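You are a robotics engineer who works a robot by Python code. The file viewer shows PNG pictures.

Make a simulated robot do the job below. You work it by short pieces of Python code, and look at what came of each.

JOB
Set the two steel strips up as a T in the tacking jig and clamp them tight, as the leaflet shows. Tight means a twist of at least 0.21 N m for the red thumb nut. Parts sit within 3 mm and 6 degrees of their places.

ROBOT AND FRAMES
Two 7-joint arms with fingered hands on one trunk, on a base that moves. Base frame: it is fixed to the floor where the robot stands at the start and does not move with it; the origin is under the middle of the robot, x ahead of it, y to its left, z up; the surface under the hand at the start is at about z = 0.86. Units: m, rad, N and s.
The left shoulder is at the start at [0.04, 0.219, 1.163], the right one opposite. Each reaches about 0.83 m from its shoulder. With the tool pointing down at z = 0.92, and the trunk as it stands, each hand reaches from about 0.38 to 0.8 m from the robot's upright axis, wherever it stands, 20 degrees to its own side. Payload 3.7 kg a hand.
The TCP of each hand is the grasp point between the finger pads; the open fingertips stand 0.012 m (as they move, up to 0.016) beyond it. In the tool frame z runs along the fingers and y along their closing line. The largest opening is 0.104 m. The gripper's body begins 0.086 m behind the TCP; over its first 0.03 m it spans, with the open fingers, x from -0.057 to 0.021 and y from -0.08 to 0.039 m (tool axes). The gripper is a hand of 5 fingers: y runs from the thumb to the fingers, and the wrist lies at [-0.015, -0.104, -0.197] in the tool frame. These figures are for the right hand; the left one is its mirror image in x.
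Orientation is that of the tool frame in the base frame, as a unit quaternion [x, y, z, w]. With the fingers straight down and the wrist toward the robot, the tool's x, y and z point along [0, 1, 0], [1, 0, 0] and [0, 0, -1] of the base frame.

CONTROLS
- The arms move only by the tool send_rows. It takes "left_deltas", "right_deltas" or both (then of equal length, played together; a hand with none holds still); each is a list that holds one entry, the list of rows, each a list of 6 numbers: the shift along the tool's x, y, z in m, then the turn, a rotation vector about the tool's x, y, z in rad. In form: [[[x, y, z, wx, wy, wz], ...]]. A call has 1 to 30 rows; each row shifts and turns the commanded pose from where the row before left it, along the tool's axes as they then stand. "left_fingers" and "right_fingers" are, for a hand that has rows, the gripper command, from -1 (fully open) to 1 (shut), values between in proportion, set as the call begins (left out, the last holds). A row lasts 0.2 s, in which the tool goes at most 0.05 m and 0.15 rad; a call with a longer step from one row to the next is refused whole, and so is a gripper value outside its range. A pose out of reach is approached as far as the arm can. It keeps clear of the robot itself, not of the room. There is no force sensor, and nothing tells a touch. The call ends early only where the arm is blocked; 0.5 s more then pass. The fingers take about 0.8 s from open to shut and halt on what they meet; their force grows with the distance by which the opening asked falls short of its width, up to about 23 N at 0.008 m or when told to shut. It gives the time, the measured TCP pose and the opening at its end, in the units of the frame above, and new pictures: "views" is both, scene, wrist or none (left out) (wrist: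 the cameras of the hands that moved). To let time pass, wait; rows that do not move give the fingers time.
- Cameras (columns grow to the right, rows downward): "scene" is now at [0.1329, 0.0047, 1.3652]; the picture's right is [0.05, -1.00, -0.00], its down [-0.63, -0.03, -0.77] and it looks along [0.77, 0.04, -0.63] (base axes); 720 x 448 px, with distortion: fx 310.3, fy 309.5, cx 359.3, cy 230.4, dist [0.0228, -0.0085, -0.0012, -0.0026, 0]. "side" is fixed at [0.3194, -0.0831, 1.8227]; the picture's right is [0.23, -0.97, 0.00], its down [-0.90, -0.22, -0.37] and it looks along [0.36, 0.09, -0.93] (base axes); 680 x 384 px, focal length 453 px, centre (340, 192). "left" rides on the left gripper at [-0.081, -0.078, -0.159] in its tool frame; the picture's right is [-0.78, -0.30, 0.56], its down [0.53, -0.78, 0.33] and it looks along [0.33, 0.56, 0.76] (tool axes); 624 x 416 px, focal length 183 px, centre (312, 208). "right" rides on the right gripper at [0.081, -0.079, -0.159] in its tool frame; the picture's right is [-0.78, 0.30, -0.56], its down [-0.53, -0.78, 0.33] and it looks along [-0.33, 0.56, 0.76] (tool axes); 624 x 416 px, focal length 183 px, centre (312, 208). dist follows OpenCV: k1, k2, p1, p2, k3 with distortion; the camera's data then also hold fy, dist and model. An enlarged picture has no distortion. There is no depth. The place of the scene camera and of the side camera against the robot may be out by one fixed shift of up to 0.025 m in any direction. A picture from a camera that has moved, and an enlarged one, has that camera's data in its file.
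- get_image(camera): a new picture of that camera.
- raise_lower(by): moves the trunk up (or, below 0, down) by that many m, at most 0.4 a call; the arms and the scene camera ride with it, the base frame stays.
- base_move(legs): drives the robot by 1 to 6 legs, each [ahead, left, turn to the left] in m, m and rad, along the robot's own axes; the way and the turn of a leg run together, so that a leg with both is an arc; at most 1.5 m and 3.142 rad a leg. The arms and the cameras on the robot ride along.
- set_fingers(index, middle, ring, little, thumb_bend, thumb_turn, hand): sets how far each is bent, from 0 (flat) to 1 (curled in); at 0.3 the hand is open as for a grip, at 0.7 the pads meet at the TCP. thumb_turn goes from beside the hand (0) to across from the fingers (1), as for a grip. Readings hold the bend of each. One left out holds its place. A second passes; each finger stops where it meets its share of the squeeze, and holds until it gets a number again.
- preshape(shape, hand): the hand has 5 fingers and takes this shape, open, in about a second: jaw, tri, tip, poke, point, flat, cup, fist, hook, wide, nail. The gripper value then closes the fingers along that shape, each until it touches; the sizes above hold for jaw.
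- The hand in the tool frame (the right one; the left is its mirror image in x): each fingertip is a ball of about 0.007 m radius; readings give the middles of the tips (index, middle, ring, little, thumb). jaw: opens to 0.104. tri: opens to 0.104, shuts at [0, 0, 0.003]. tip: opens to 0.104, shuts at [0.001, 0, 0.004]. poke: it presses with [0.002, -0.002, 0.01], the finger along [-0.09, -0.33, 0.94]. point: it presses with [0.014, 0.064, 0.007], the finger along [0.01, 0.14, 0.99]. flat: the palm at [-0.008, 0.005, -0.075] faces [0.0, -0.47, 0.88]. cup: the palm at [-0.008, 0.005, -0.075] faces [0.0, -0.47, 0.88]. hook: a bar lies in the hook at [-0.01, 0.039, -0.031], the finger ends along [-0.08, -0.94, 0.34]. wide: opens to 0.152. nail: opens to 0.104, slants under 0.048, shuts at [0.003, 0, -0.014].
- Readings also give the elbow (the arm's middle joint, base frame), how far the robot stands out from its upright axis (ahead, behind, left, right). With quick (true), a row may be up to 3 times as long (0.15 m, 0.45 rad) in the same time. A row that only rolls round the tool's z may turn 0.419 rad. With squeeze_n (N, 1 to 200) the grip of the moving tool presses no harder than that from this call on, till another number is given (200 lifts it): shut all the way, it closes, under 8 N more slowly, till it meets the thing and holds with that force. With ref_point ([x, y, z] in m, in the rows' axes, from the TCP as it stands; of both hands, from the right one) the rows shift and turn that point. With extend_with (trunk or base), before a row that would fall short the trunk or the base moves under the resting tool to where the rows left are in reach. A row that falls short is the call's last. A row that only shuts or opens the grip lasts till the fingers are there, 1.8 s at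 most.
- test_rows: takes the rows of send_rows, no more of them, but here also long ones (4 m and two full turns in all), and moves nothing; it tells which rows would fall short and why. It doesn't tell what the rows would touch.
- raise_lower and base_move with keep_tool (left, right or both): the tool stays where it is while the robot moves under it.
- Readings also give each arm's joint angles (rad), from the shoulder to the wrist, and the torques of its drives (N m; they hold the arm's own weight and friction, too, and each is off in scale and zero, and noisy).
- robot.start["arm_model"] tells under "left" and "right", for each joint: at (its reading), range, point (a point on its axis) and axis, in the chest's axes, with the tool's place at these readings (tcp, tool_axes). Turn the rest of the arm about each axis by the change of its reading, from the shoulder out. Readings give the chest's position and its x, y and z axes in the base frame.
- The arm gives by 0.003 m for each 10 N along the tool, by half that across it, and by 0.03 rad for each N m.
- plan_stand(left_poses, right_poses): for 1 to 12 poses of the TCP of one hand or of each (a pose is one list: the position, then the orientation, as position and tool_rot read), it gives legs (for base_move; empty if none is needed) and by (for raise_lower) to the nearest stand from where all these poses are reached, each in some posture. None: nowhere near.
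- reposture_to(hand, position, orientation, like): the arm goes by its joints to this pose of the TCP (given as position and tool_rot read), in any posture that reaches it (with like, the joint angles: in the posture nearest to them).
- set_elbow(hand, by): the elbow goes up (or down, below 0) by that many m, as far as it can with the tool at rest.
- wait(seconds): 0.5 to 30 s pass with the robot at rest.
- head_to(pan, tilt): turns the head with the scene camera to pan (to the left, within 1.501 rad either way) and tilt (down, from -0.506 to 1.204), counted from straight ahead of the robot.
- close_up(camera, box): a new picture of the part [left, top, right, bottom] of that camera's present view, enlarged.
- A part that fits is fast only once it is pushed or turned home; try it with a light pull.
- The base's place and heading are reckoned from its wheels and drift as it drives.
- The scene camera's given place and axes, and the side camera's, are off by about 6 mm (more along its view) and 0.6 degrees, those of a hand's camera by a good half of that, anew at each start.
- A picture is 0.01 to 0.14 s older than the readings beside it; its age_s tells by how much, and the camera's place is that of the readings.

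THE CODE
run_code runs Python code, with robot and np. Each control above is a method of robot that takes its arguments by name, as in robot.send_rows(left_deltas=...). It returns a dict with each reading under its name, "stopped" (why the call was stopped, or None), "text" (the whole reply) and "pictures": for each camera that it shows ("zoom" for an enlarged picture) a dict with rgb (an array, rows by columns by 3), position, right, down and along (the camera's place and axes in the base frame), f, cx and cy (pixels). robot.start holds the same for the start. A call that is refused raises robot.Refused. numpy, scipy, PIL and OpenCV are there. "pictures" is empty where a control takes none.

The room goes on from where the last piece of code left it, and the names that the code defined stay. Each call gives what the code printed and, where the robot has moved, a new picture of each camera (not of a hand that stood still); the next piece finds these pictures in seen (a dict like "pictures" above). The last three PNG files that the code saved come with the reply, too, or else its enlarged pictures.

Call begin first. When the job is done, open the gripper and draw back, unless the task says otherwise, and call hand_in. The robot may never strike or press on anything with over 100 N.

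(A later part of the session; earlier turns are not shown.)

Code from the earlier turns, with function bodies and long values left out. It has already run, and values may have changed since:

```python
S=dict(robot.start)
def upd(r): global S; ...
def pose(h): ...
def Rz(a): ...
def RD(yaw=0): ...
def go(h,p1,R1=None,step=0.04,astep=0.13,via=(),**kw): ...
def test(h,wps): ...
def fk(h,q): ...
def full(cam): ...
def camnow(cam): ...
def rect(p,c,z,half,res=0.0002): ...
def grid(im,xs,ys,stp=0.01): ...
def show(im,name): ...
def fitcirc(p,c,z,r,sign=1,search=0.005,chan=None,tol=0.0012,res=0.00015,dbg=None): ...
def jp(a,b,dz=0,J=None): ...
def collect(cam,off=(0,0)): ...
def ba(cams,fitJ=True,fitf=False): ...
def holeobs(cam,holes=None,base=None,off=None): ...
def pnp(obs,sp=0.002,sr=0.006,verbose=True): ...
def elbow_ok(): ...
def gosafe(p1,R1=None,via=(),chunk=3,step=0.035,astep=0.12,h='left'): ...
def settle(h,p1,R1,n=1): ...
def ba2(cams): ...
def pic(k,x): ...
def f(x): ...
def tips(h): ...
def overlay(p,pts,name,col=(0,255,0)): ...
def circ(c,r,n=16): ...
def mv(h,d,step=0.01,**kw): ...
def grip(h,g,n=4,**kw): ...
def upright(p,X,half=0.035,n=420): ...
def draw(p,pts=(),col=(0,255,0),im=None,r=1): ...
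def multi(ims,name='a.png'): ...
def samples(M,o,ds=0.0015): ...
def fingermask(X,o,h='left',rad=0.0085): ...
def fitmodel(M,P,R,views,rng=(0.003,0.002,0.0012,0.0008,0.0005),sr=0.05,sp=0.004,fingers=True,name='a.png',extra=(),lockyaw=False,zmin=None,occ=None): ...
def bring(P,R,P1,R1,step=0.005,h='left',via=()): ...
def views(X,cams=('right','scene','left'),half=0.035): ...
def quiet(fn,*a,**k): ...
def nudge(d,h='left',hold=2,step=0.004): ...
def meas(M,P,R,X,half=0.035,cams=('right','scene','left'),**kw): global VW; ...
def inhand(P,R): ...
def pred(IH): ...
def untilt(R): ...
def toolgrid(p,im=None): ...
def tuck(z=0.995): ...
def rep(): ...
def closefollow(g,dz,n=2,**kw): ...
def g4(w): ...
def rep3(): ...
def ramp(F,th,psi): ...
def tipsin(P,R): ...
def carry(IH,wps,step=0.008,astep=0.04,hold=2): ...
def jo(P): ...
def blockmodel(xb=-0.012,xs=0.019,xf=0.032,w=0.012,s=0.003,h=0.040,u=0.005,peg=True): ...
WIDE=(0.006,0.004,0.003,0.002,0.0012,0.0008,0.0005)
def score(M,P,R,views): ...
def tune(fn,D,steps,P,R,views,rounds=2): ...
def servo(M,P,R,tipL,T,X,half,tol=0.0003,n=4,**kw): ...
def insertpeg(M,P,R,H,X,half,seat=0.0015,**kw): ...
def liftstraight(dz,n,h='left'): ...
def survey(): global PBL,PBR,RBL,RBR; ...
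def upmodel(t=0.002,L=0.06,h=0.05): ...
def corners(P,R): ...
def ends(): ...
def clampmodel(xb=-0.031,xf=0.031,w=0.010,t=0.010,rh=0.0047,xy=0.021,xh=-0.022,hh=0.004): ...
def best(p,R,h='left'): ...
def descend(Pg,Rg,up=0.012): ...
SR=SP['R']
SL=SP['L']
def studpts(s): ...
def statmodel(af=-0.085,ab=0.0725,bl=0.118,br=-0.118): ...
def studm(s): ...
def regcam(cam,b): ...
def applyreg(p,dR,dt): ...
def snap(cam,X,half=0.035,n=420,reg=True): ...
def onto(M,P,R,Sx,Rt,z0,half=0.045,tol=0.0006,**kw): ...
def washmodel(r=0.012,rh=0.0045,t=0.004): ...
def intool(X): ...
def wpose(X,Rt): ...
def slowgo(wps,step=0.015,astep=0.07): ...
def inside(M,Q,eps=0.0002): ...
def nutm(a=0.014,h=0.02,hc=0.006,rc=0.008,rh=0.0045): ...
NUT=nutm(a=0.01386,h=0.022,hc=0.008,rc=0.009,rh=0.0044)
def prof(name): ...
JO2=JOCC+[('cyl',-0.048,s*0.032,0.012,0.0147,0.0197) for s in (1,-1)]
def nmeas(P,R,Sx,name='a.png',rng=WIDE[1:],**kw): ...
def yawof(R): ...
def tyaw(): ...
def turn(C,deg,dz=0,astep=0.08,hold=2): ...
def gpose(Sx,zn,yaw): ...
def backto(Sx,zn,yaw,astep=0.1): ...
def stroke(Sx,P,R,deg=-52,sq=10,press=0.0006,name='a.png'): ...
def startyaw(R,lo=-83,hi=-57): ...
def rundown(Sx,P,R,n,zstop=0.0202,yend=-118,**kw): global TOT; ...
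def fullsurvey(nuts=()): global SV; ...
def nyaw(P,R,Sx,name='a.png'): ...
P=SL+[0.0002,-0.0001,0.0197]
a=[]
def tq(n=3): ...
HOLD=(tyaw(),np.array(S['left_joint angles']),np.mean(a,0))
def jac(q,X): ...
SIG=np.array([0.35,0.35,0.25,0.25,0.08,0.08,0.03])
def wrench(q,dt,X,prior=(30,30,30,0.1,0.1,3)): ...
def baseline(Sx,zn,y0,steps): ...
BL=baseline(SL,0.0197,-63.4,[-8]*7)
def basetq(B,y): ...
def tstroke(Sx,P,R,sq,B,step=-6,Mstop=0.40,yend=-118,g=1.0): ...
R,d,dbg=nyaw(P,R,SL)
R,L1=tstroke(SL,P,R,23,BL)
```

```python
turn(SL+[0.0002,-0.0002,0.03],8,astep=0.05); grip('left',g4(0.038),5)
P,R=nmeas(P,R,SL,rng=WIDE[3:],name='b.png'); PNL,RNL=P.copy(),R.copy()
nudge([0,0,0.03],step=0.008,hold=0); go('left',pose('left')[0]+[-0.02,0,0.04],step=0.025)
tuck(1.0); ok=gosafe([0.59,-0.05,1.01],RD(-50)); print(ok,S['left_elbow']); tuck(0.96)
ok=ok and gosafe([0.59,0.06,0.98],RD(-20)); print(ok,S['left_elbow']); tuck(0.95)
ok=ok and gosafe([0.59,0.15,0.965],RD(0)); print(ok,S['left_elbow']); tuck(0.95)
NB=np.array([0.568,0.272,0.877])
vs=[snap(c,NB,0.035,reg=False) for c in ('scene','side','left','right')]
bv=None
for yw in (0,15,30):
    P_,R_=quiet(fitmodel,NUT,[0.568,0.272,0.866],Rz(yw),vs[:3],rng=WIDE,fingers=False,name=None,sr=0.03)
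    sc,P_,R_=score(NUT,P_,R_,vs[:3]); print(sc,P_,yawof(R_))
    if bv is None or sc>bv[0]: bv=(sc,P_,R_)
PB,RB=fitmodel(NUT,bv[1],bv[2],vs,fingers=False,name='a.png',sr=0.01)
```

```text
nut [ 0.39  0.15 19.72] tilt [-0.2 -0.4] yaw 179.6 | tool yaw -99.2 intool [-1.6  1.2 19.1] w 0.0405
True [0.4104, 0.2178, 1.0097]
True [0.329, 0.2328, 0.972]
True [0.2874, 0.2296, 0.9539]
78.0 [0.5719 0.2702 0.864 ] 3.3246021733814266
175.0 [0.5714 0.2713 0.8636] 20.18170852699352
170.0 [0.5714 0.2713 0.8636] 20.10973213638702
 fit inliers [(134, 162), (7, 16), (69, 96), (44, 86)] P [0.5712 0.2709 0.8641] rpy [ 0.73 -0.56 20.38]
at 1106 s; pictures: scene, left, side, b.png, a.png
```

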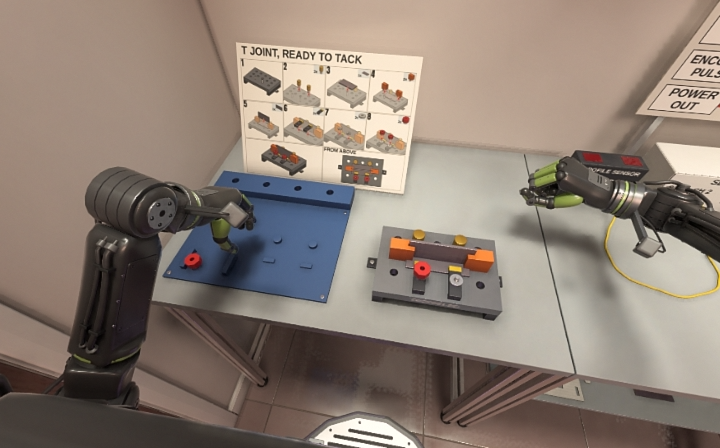

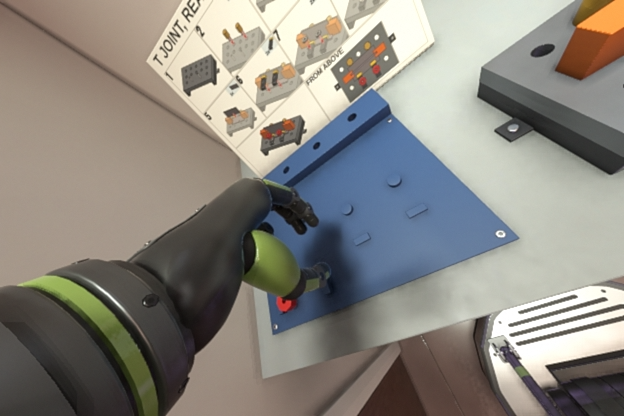

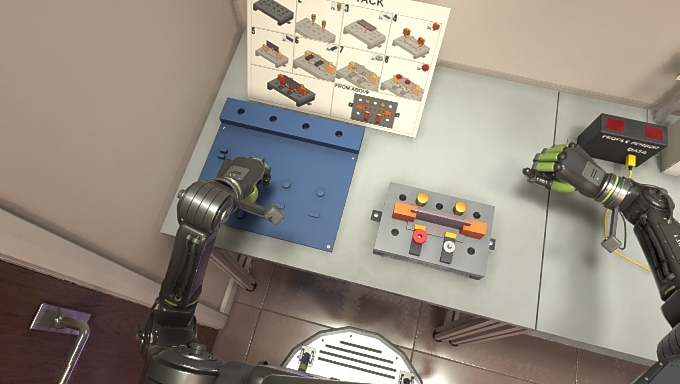

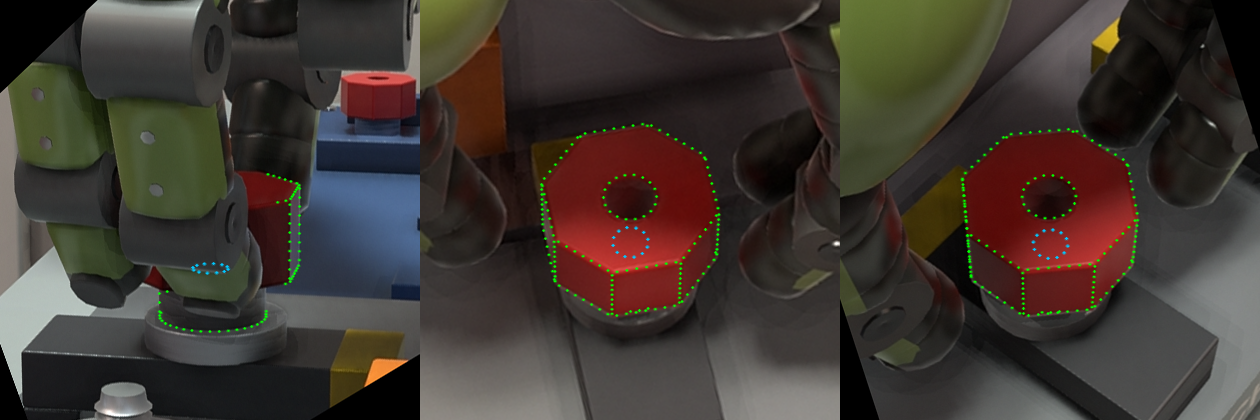

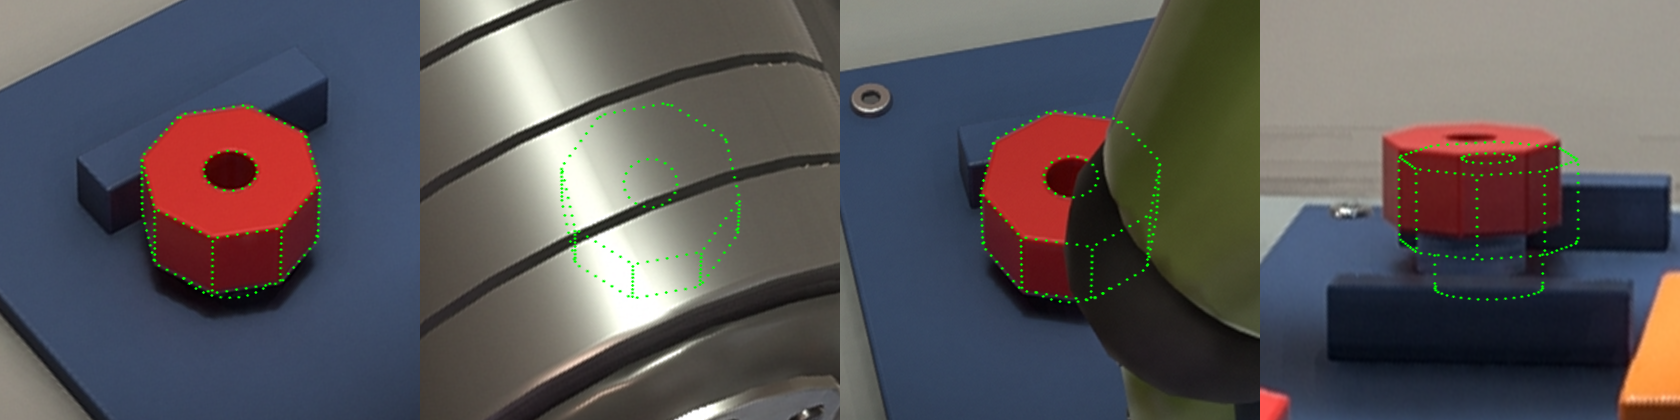

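```python
Rg=RD(-20); Pg=np.array([0.5703,0.2695,0.8852])
print(test('left',[(Pg+[0,0,0.06],Rg),(Pg,Rg)])[:600])
ok=gosafe([0.58,0.21,0.95],RD(-10)); print(ok,S['left_elbow']); tuck(0.94)
ok=ok and gosafe(Pg+[0,0,0.05],Rg,step=0.02); print(ok,S['left_elbow'],S['left_joint angles'])
if ok:
    go('left',Pg+[0,0,0.025],Rg,step=0.012); nudge([0,0,0]); print(S['left_elbow'])
    vs=[snap(c,NB,0.04,reg=False) for c in ('scene','side','left','right')]
    PB,RB=fitmodel(NUT,[0.5703,0.2695,0.866],Rz(20.4),vs[:3],rng=WIDE[1:],sr=0.01,sp=0.001); rep3(); print(intool(PB)*1000)
    multi([v['rgb'] for v in vs],'b.png')
```

```text
every row is in reach
left fingertips at the last pose, as now bent (base frame): [[0.592, 0.251, 0.881], [0.599, 0.267, 0.881], [0.573, 0.294, 0.939], [0.576, 0.304, 0.946], [0.546, 0.277, 0.881]]
elbow out [0.2477, 0.2594, 0.9661]
False [0.2477, 0.2594, 0.9661]
False [0.2735, 0.2041, 0.9415] [0.082, 0.36, 0.431, 2.225, 0.634, -1.778, -0.218]
at 1108 s; pictures: scene, left, side
```

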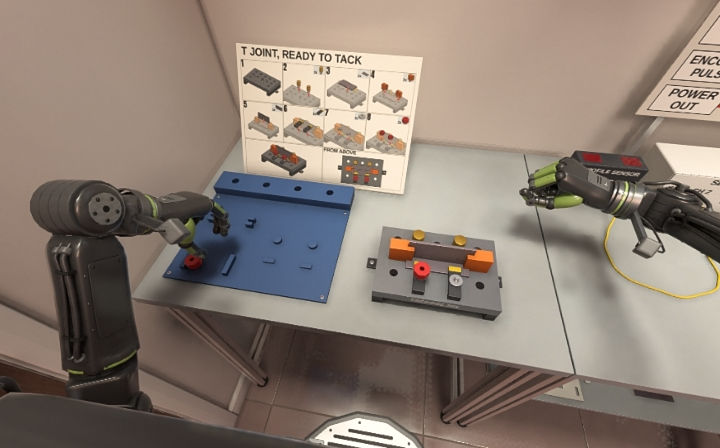

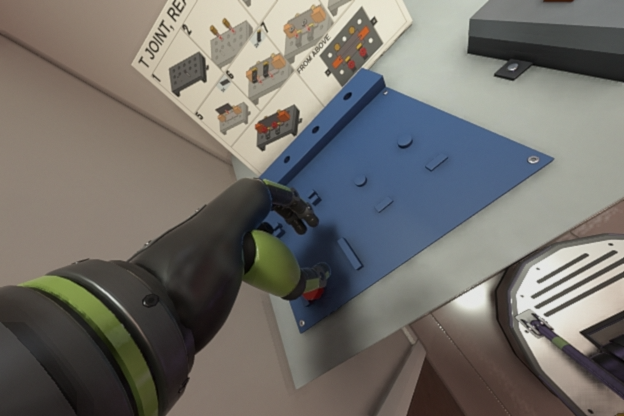

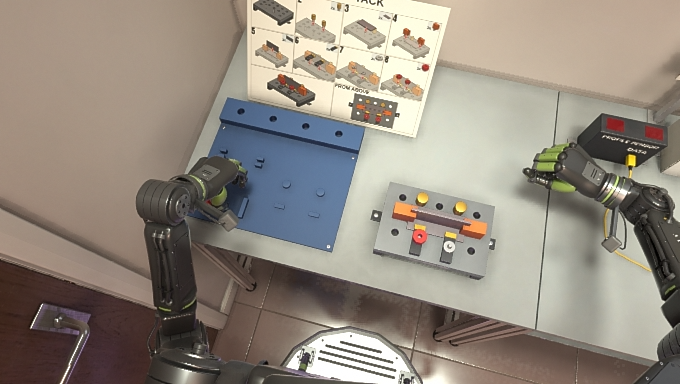

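```python
ok=True
for wp,Rw_ in (([0.575,0.24,0.942],RD(-14)),(Pg+[0,0,0.05],Rg)):
    ok=ok and gosafe(wp,Rw_,step=0.015,chunk=2); print(ok,S['left_elbow'],S['left_joint angles'])
    if S['left_elbow'][1]>0.23: upd(robot.set_elbow(hand='left',by=-0.012)); print(' ->',S['left_elbow'])
if ok:
    go('left',Pg+[0,0,0.025],Rg,step=0.012); nudge([0,0,0]); print(S['left_elbow'],S['left_joint angles'])
    vs=[snap(c,NB,0.04,reg=False) for c in ('scene','side','left','right')]
    PB,RB=fitmodel(NUT,[0.5703,0.2695,0.866],Rz(20.4),[vs[0],vs[2]],rng=WIDE[1:],sr=0.01,sp=0.001); rep3(); print(intool(PB)*1000)
    multi([v['rgb'] for v in vs],'b.png')
```

```text
True [0.2638, 0.216, 0.9465] [0.058, 0.401, 0.524, 2.147, 0.745, -1.759, -0.351]
True [0.2576, 0.2317, 0.9525] [0.037, 0.459, 0.595, 2.037, 0.871, -1.738, -0.506]
 -> [0.28, 0.2121, 0.9455]
[0.2547, 0.2124, 0.9464] [0.03, 0.384, 0.609, 2.009, 0.81, -1.716, -0.588]
 fit inliers [(132, 162), (92, 138)] P [0.5691 0.2684 0.8677] rpy [ 0.54 -0.03 20.41]
 tcp [0.5703 0.2695 0.9086] w 0.0406 idx [0.5913 0.2526 0.9056] mid [0.599  0.269  0.9051] thb [0.5451 0.2784 0.9062] tq [4.9 6.7 2.5 5. ]
[-1.2234 -0.6044 40.9571]
at 1113 s; pictures: scene, left, side, a.png, b.png
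```

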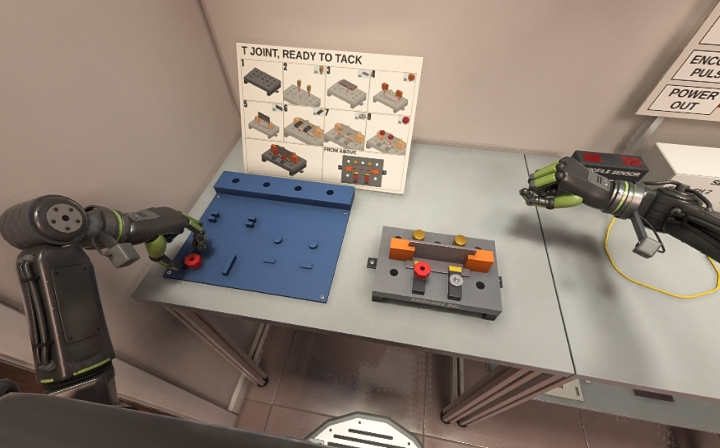

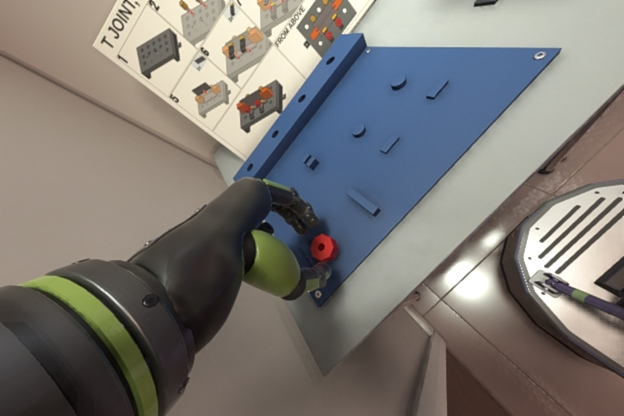

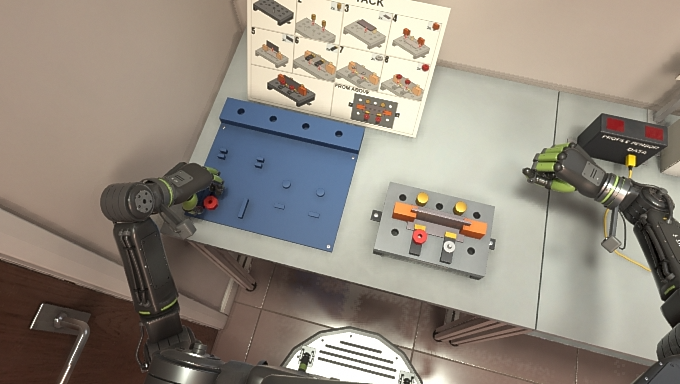

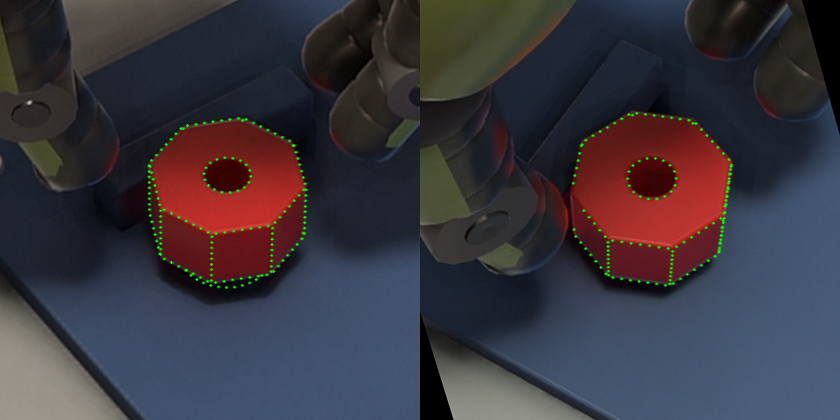

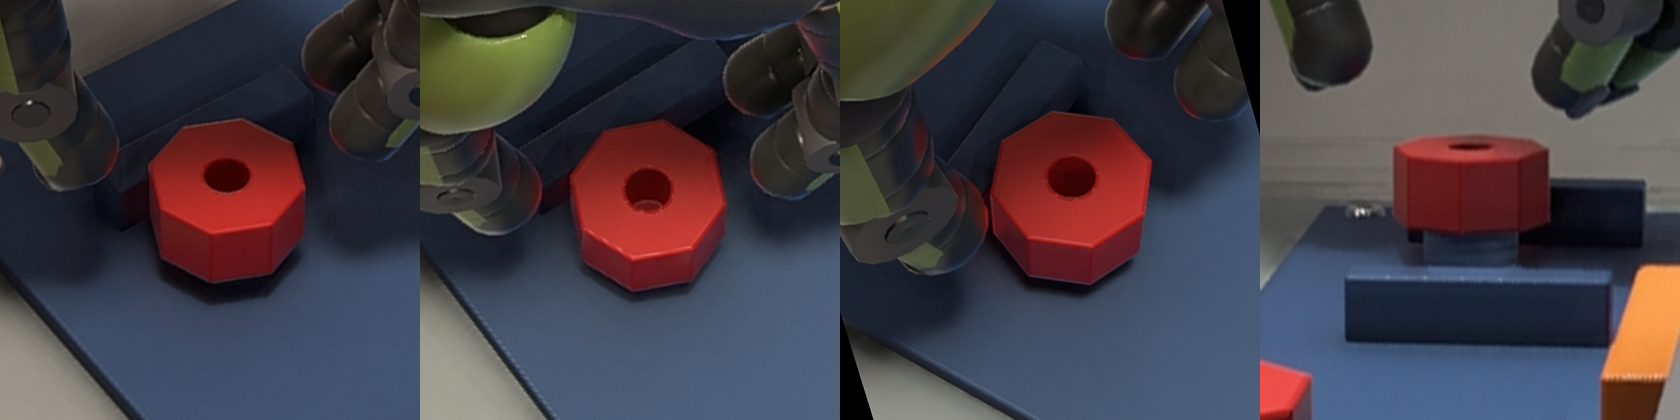

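```python
Pg=np.array([0.5705,0.2697,0.8855])
descend(Pg,Rg,0.014)
grip('left',g4(0.031),4,squeeze_n=5); rep3()
grip('left',g4(0.0255),4,squeeze_n=6); rep3()
grip('left',g4(0.020),4,squeeze_n=12); rep3()
IH=inhand(np.array([0.5703,0.2695,0.866]),Rz(-23))
liftstraight(0.02,4)
P,R=pred(IH)
vs=[snap(c,P+[0,0,0.012],0.035,reg=False) for c in ('scene','side','left','right')]
P,R=fitmodel(NUT,P,R,vs[:3],rng=WIDE[1:],sr=0.03); print(intool(P)*1000); print(tipsin(P,R)); multi([v['rgb'] for v in vs],'b.png')
```

```text
tcp [0.5701 0.269  0.8857] w 0.0406 idx [0.591  0.2519 0.8828] mid [0.5989 0.2683 0.8824] thb [0.545  0.2782 0.8831] tq [4.  6.5 2.2 5.4]
 tcp [0.5701 0.2688 0.8858] w 0.0309 idx [0.5878 0.2527 0.8813] mid [0.5943 0.2694 0.8815] thb [0.5486 0.2771 0.882 ] tq [4.4 7.1 2.4 5.1]
 tcp [0.5701 0.2689 0.8858] w 0.0263 idx [0.585  0.2542 0.882 ] mid [0.591  0.2704 0.8819] thb [0.5517 0.2762 0.8827] tq [4.1 6.8 2.4 5.1]
 tcp [0.5701 0.2688 0.8858] w 0.024 idx [0.5847 0.2542 0.8812] mid [0.591  0.2703 0.8819] thb [0.553  0.276  0.8826] tq [4.2 6.6 2.4 5.1]
   [ 2.2 -1.6  5.1] 0.024
   [-1.2 -0.4 10.3] 0.024
   [-0.7  0.  15.7] 0.024
   [-0.6 -1.  20.9] 0.024
 fit inliers [(102, 130), (70, 118), (104, 124)] P [0.5704 0.2704 0.8833] rpy [ -0.42   0.41 -23.54]
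[ 2.6843 -0.167  23.4254]
[[ 19.2578 -10.4032  18.8375]
 [ 18.59     6.8793  19.6977]
 [-18.4217  -3.0932  20.0959]]
at 1124 s; pictures: scene, left, side, a.png, b.png
```

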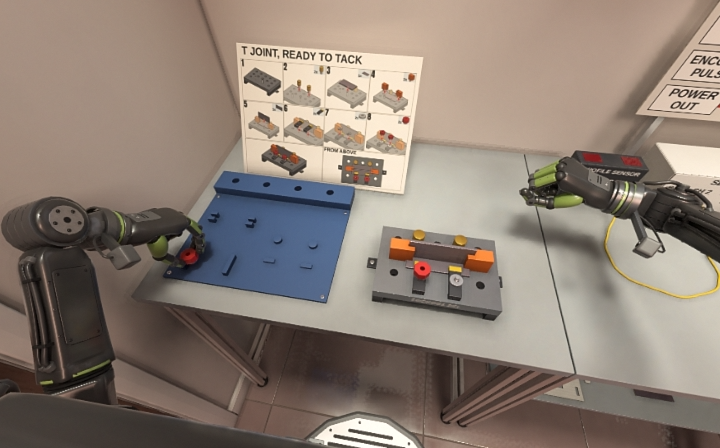

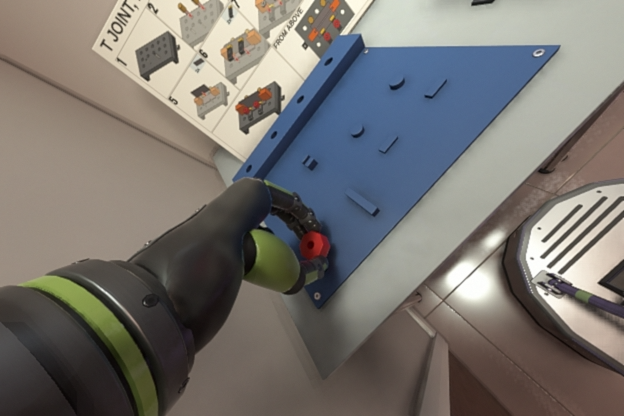

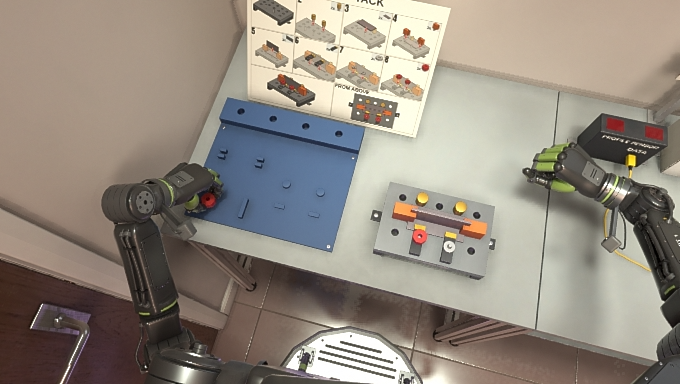

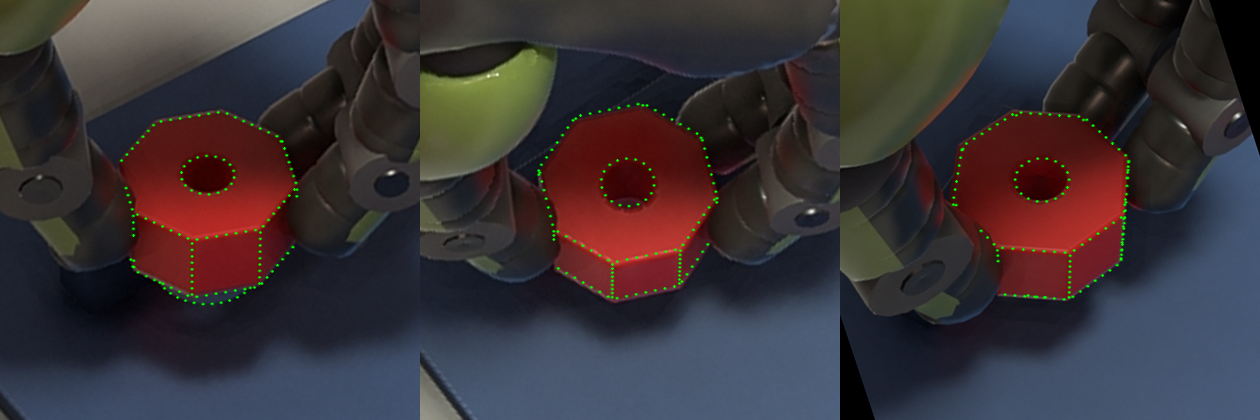

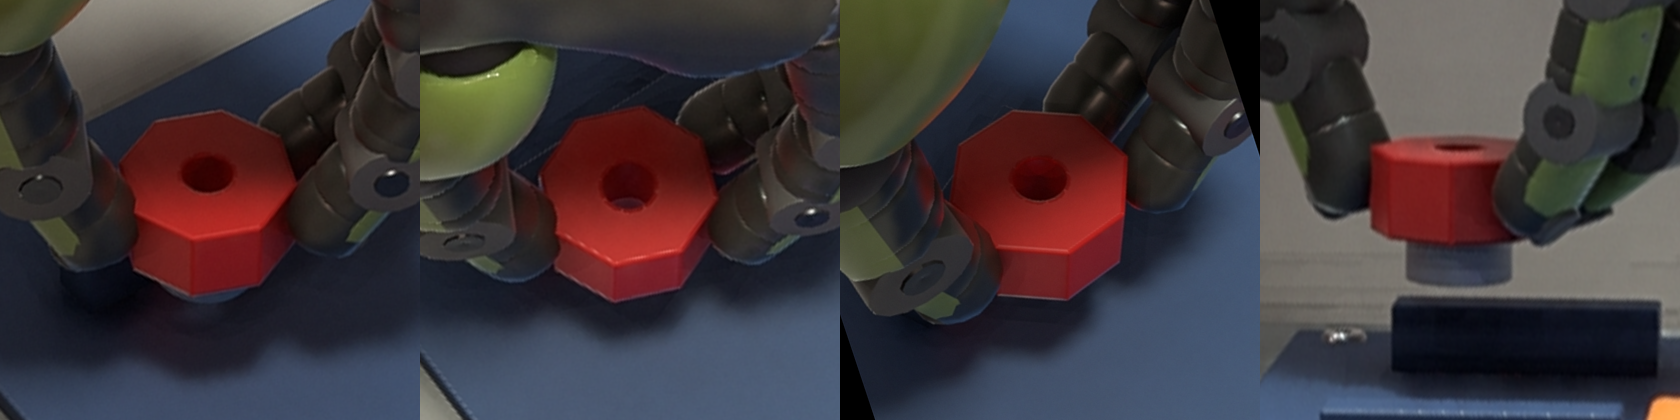

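```python
IH=(np.array([-0.001,0.0,0.0205]),inhand(P,untilt(R))[1]); IHw=IH[0]
slowgo([wpose([0.575,0.25,0.91],RD(-20))],step=0.012); print(S['left_elbow'],S['left_grip_width'])
slowgo([wpose([0.59,0.15,0.94],RD(-20))],step=0.02); print(S['left_elbow'],S['left_grip_width'])
slowgo([wpose([0.59,0.03,0.98],RD(-35))],step=0.02); print(S['left_elbow'],S['left_grip_width'])
slowgo([wpose([0.585,-0.10,0.99],RD(-60)),wpose(SR+[0,0,0.08],RD(-76))],step=0.02); print(S['left_elbow'],S['left_grip_width'],S['left_joint angles'])
slowgo([wpose(SR+[0,0,0.042],RD(-76))],step=0.008); nudge([0,0,0])
P,R=pred(IH)
JO2=JO2+[('cyl',-0.048,0.032,0.015,0.0277,0.0417)]
P,R=nmeas(P,R,SR,rng=WIDE)
```

```text
[0.2635, 0.2188, 0.9489] 0.024
[0.2891, 0.224, 0.9525] 0.0229
[0.3572, 0.2443, 0.9915] 0.0231
[0.4908, 0.0982, 1.0508] 0.0241 [0.927, 0.098, -0.949, 1.829, 0.962, -1.518, 0.005]
 nut [ 3.83 -2.71 43.07] tilt [ 1.5 -0.7] yaw -78.9 | tool yaw -76.3 intool [-0.9  0.7 21.3] w 0.0242
at 1135 s; pictures: scene, left, side, a.png
```

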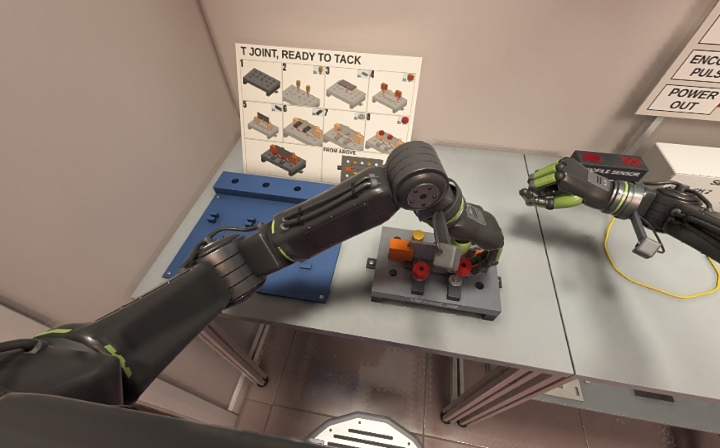

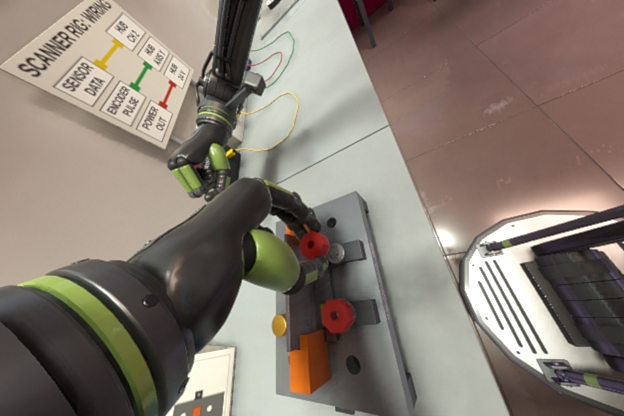

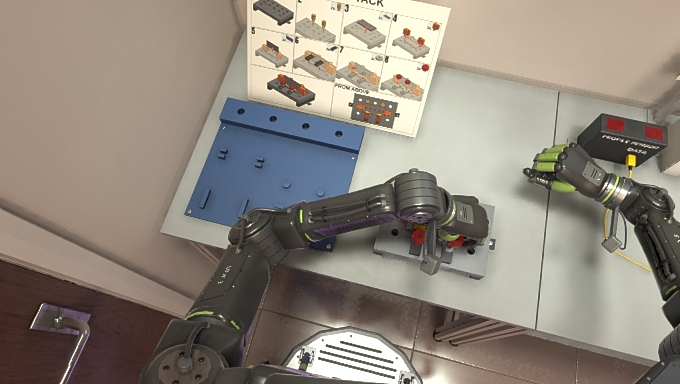

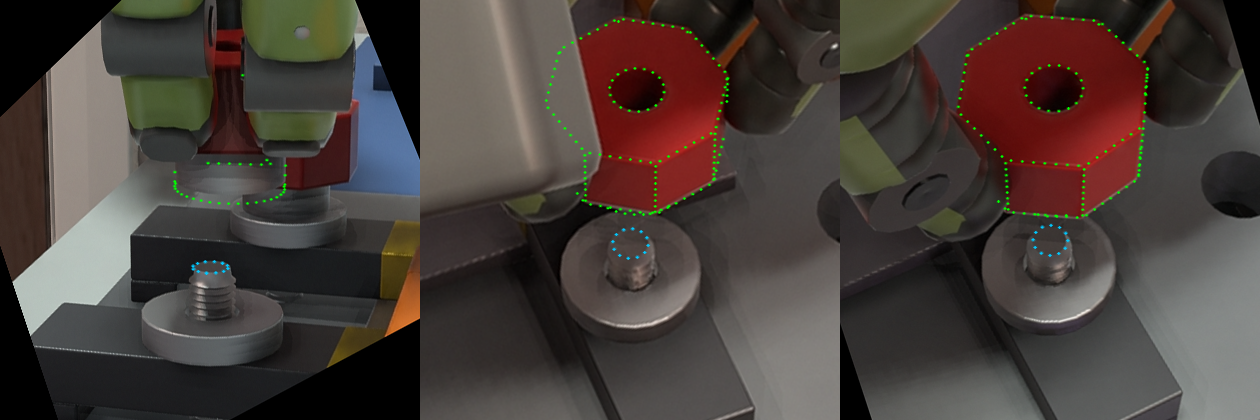

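```python
Rt=Rz(-3)@untilt(R); T=SR+[0,0,0.032]
bring(P,R,T,Rt,step=0.003); nudge([0,0,0]); P,R=nmeas(T,Rt,SR)
P,R=servo(NUT,P,R,np.zeros(3),SR+[0.0001,0,0.0305],SR+[0,0,0.038],0.035,tol=0.0005,n=5,occ=JO2,extra=studpts(SR))
if np.linalg.norm((P-SR)[:2])<0.0009:
    e=SR-P; nudge([e[0]*0.5,e[1]*0.5,-0.004],step=0.002); P,R=nmeas(P+[0,0,-0.004],R,SR); rep3()
V=[snap(c,SR+[0.01,0,0.04],0.06,n=520,reg=False) for c in ('right','scene','left')]
show(np.hstack([v['rgb'] for v in V]),'b.png')
```

```text
nut [ 0.59 -0.3  32.09] tilt [-0.1 -0.2] yaw -82.8 | tool yaw -79.0 intool [ 0.1  0.4 20.8] w 0.0243
  tip err [-1.23  0.44  1.74] rpy [  0.7  -0.5 -82.2]
  tip err [ 0.36  0.28 -0.2 ] rpy [  0.8  -1.  -82.2]
 nut [ 0.69 -0.41 25.87] tilt [-1.5  0.5] yaw -81.3 | tool yaw -79.0 intool [-1.7 -0.7 19.7] w 0.0244
 tcp [ 0.584  -0.2479  0.9509] w 0.0244 idx [ 0.5785 -0.268   0.9469] mid [ 0.5962 -0.2639  0.9493] thb [ 0.5799 -0.2301  0.9479] tq [10.8 -3.9  5.2  4. ]
at 1139 s; pictures: scene, left, side, a.png, b.png
```

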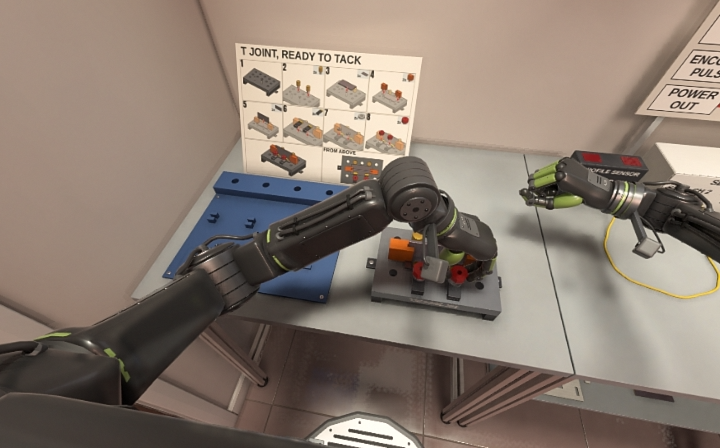

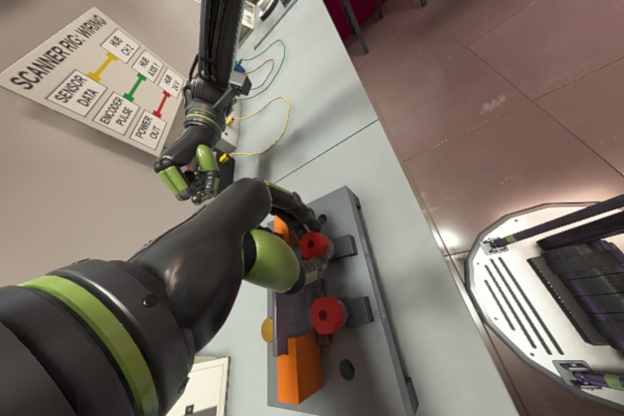

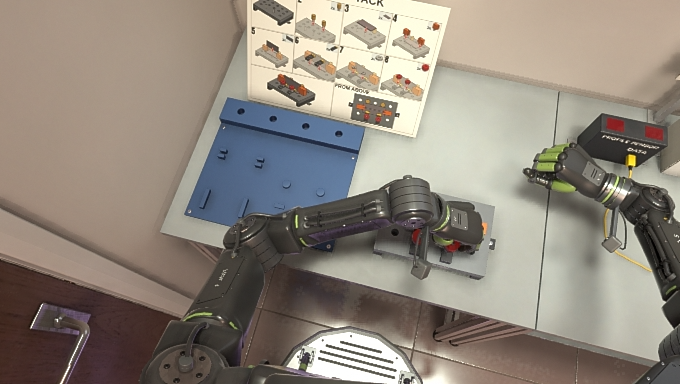

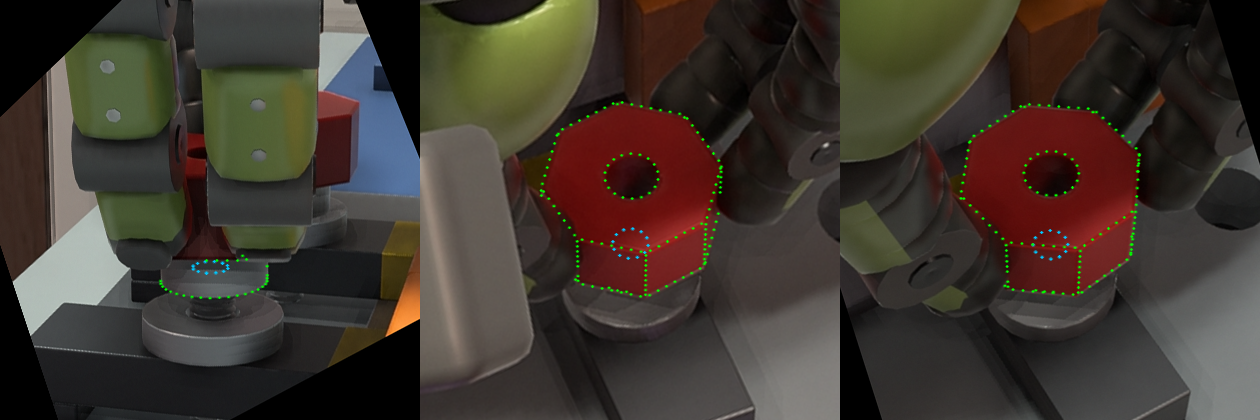

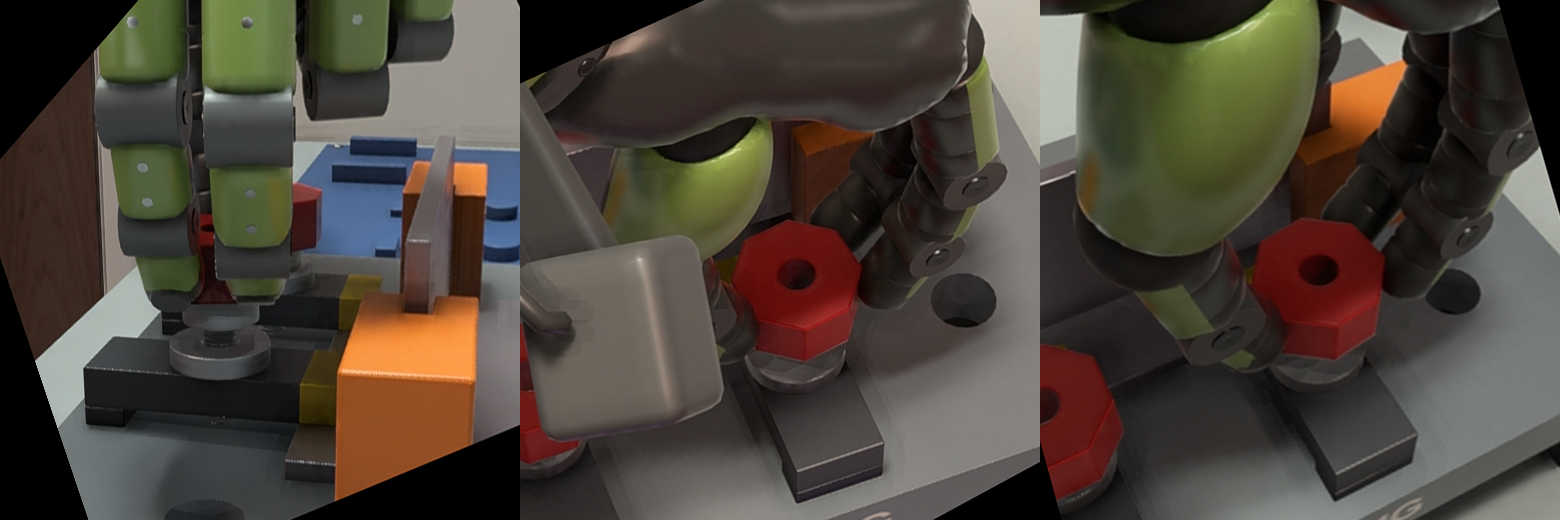

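```python
for i in range(2):
    nudge([-0.0002*(i==0),0.0002*(i==0),-0.0012],step=0.002); P,R=nmeas(P+[0,0,-0.0006],R,SR,rng=WIDE[3:]); print(pose('left')[0],np.round(S['left_joint torques'],2))
if (P-SR)[2]<0.0252:
    for d in (-20,-20):
        r=turn(SR+[0.0002,-0.0002,0.03],d,dz=-0.0002,astep=0.06); P,R=nmeas(P,Rz(d)@R,SR,rng=WIDE[3:]); print(r['stopped'],pose('left')[0],np.round(S['left_joint torques'],2),S['left_elbow'])
V=[snap(c,SR+[0.01,0,0.04],0.06,n=520,reg=False) for c in ('right','scene','left')]
show(np.hstack([v['rgb'] for v in V]),'b.png')
```

```text
nut [ 0.19 -0.27 24.73] tilt [0.6 0.7] yaw -81.5 | tool yaw -79.0 intool [-1.1 -0.2 19.1] w 0.0243
[ 0.5828 -0.2474  0.9491] [10.91 -2.92  5.1   4.07  0.29  0.48  0.07]
 nut [-0.02 -0.15 24.71] tilt [0.8 0.4] yaw -82.0 | tool yaw -79.0 intool [-1.6 -0.1 18.8] w 0.0241
[ 0.5831 -0.2471  0.9488] [10.46 -1.69  4.98  3.   -0.21  0.16 -0.08]
 nut [ 0.32  0.33 24.65] tilt [-0.4 -1.2] yaw -100.1 | tool yaw -99.1 intool [-0.6  0.1 19.2] w 0.0237
None [ 0.5826 -0.2467  0.9492] [10.81 -4.17  4.17  3.93  0.92  0.11  0.15] [0.4849, 0.1051, 1.0423]
 nut [ 0.38  0.24 24.45] tilt [-0.3 -0.9] yaw -120.7 | tool yaw -119.1 intool [-1.2  0.  19.7] w 0.0231
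None [ 0.5833 -0.2474  0.9495] [11.33 -4.54  4.38  4.16  1.26  0.    0.16] [0.4961, 0.0857, 1.0609]
at 1145 s; pictures: scene, left, side, a.png, b.png
```

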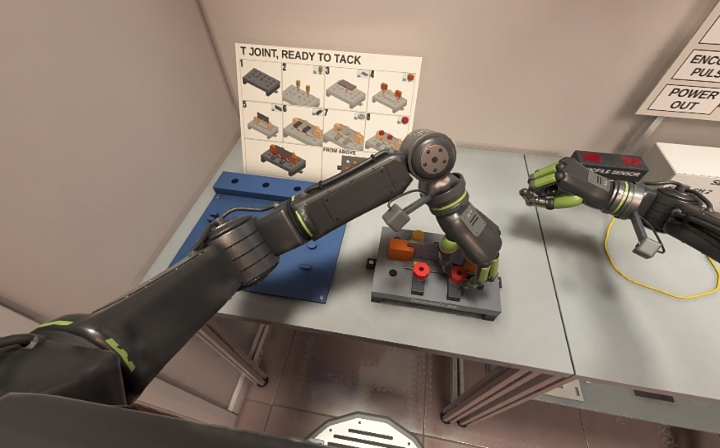

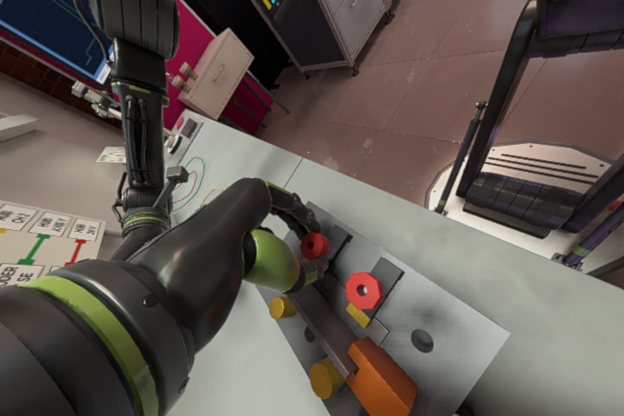

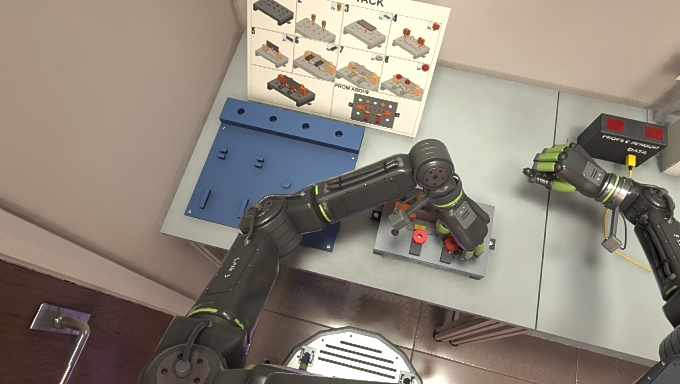

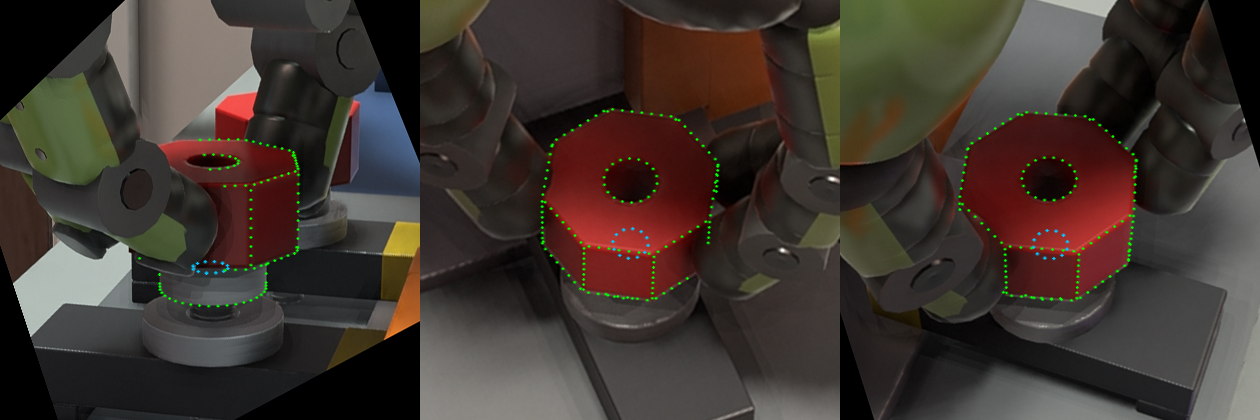

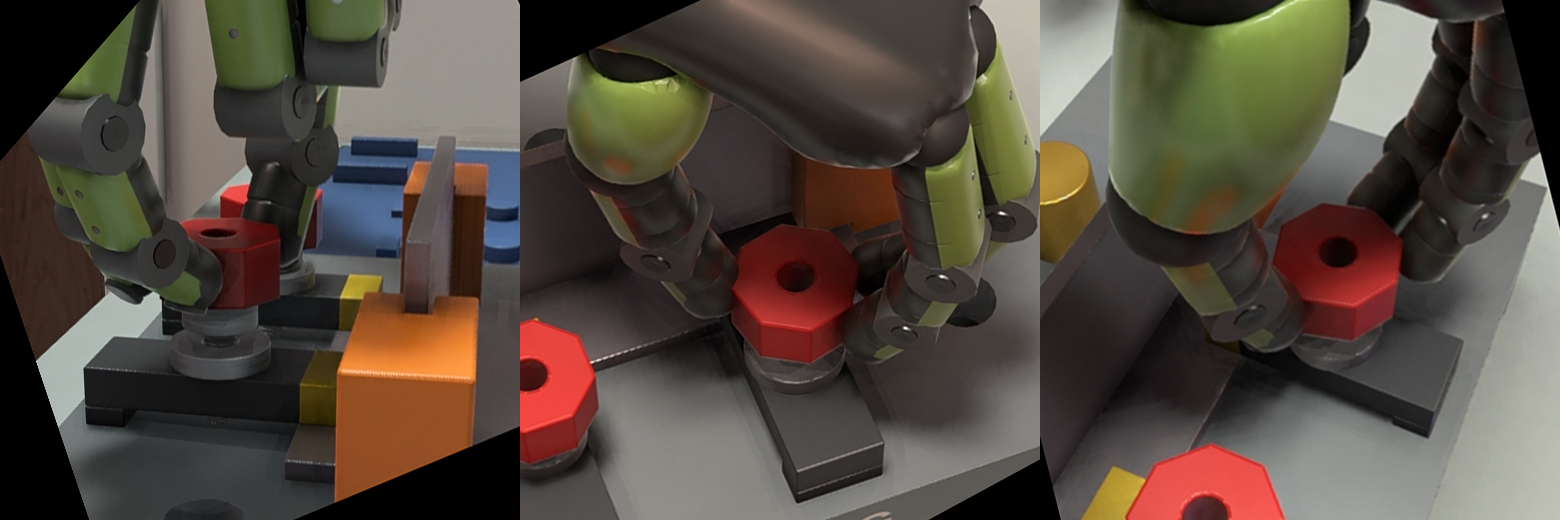

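```python
def startyaw(R,lo=-90,hi=-72):
    y=yawof(R); c=[y+45*k for k in range(-12,12)]; y=min(c,key=lambda v:abs(v+78)); return float(np.clip(y,lo,hi))
grip('left',g4(0.036),4); P,R=nmeas(P,R,SR,rng=WIDE[3:]); TOT=-39
P,R=rundown(SR,P,R,3,yend=-124)
backto(SR,(P-SR)[2],startyaw(R)); print(tyaw())
V=[snap(c,SR+[0.01,0,0.04],0.06,n=520,reg=False) for c in ('right','scene','left')]
show(np.hstack([v['rgb'] for v in V]),'b.png')
```

```text
nut [ 0.4  -0.15 24.61] tilt [-0.2  0.2] yaw -121.5 | tool yaw -119.1 intool [-0.3 -0.5 20.3] w 0.0373
 nut [ 0.5   0.12 24.47] tilt [-0.8 -0.3] yaw -167.4 | tool yaw -124.2 intool [-2.1  3.  20.8] w 0.0363
    turned -46.0 w 0.0249 tq [13.51 -3.69  5.78  3.57  0.37  0.82 -0.01] elb [0.5029, 0.0728, 1.0725]
 nut [ 0.39 -0.03 24.37] tilt [-0.4  0.1] yaw 148.7 | tool yaw -123.7 intool [ 2.4  0.1 18.6] w 0.0359
    turned -43.9 w 0.0223 tq [11.52 -3.48  4.19  3.41  0.77 -0.27  0.14] elb [0.5017, 0.0786, 1.0706]
 nut [ 0.43 -0.07 24.22] tilt [-0.6  0. ] yaw 102.9 | tool yaw -124.2 intool [-0.9  0.3 17.7] w 0.0369
    turned -45.8 w 0.024 tq [11.84 -4.77  4.68  4.21  1.07  0.43  0.11] elb [0.507, 0.0775, 1.0744]
TOT -174.68625258860476
-76.91486683458002
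at 1180 s; pictures: scene, left, side, a.png, b.png
```

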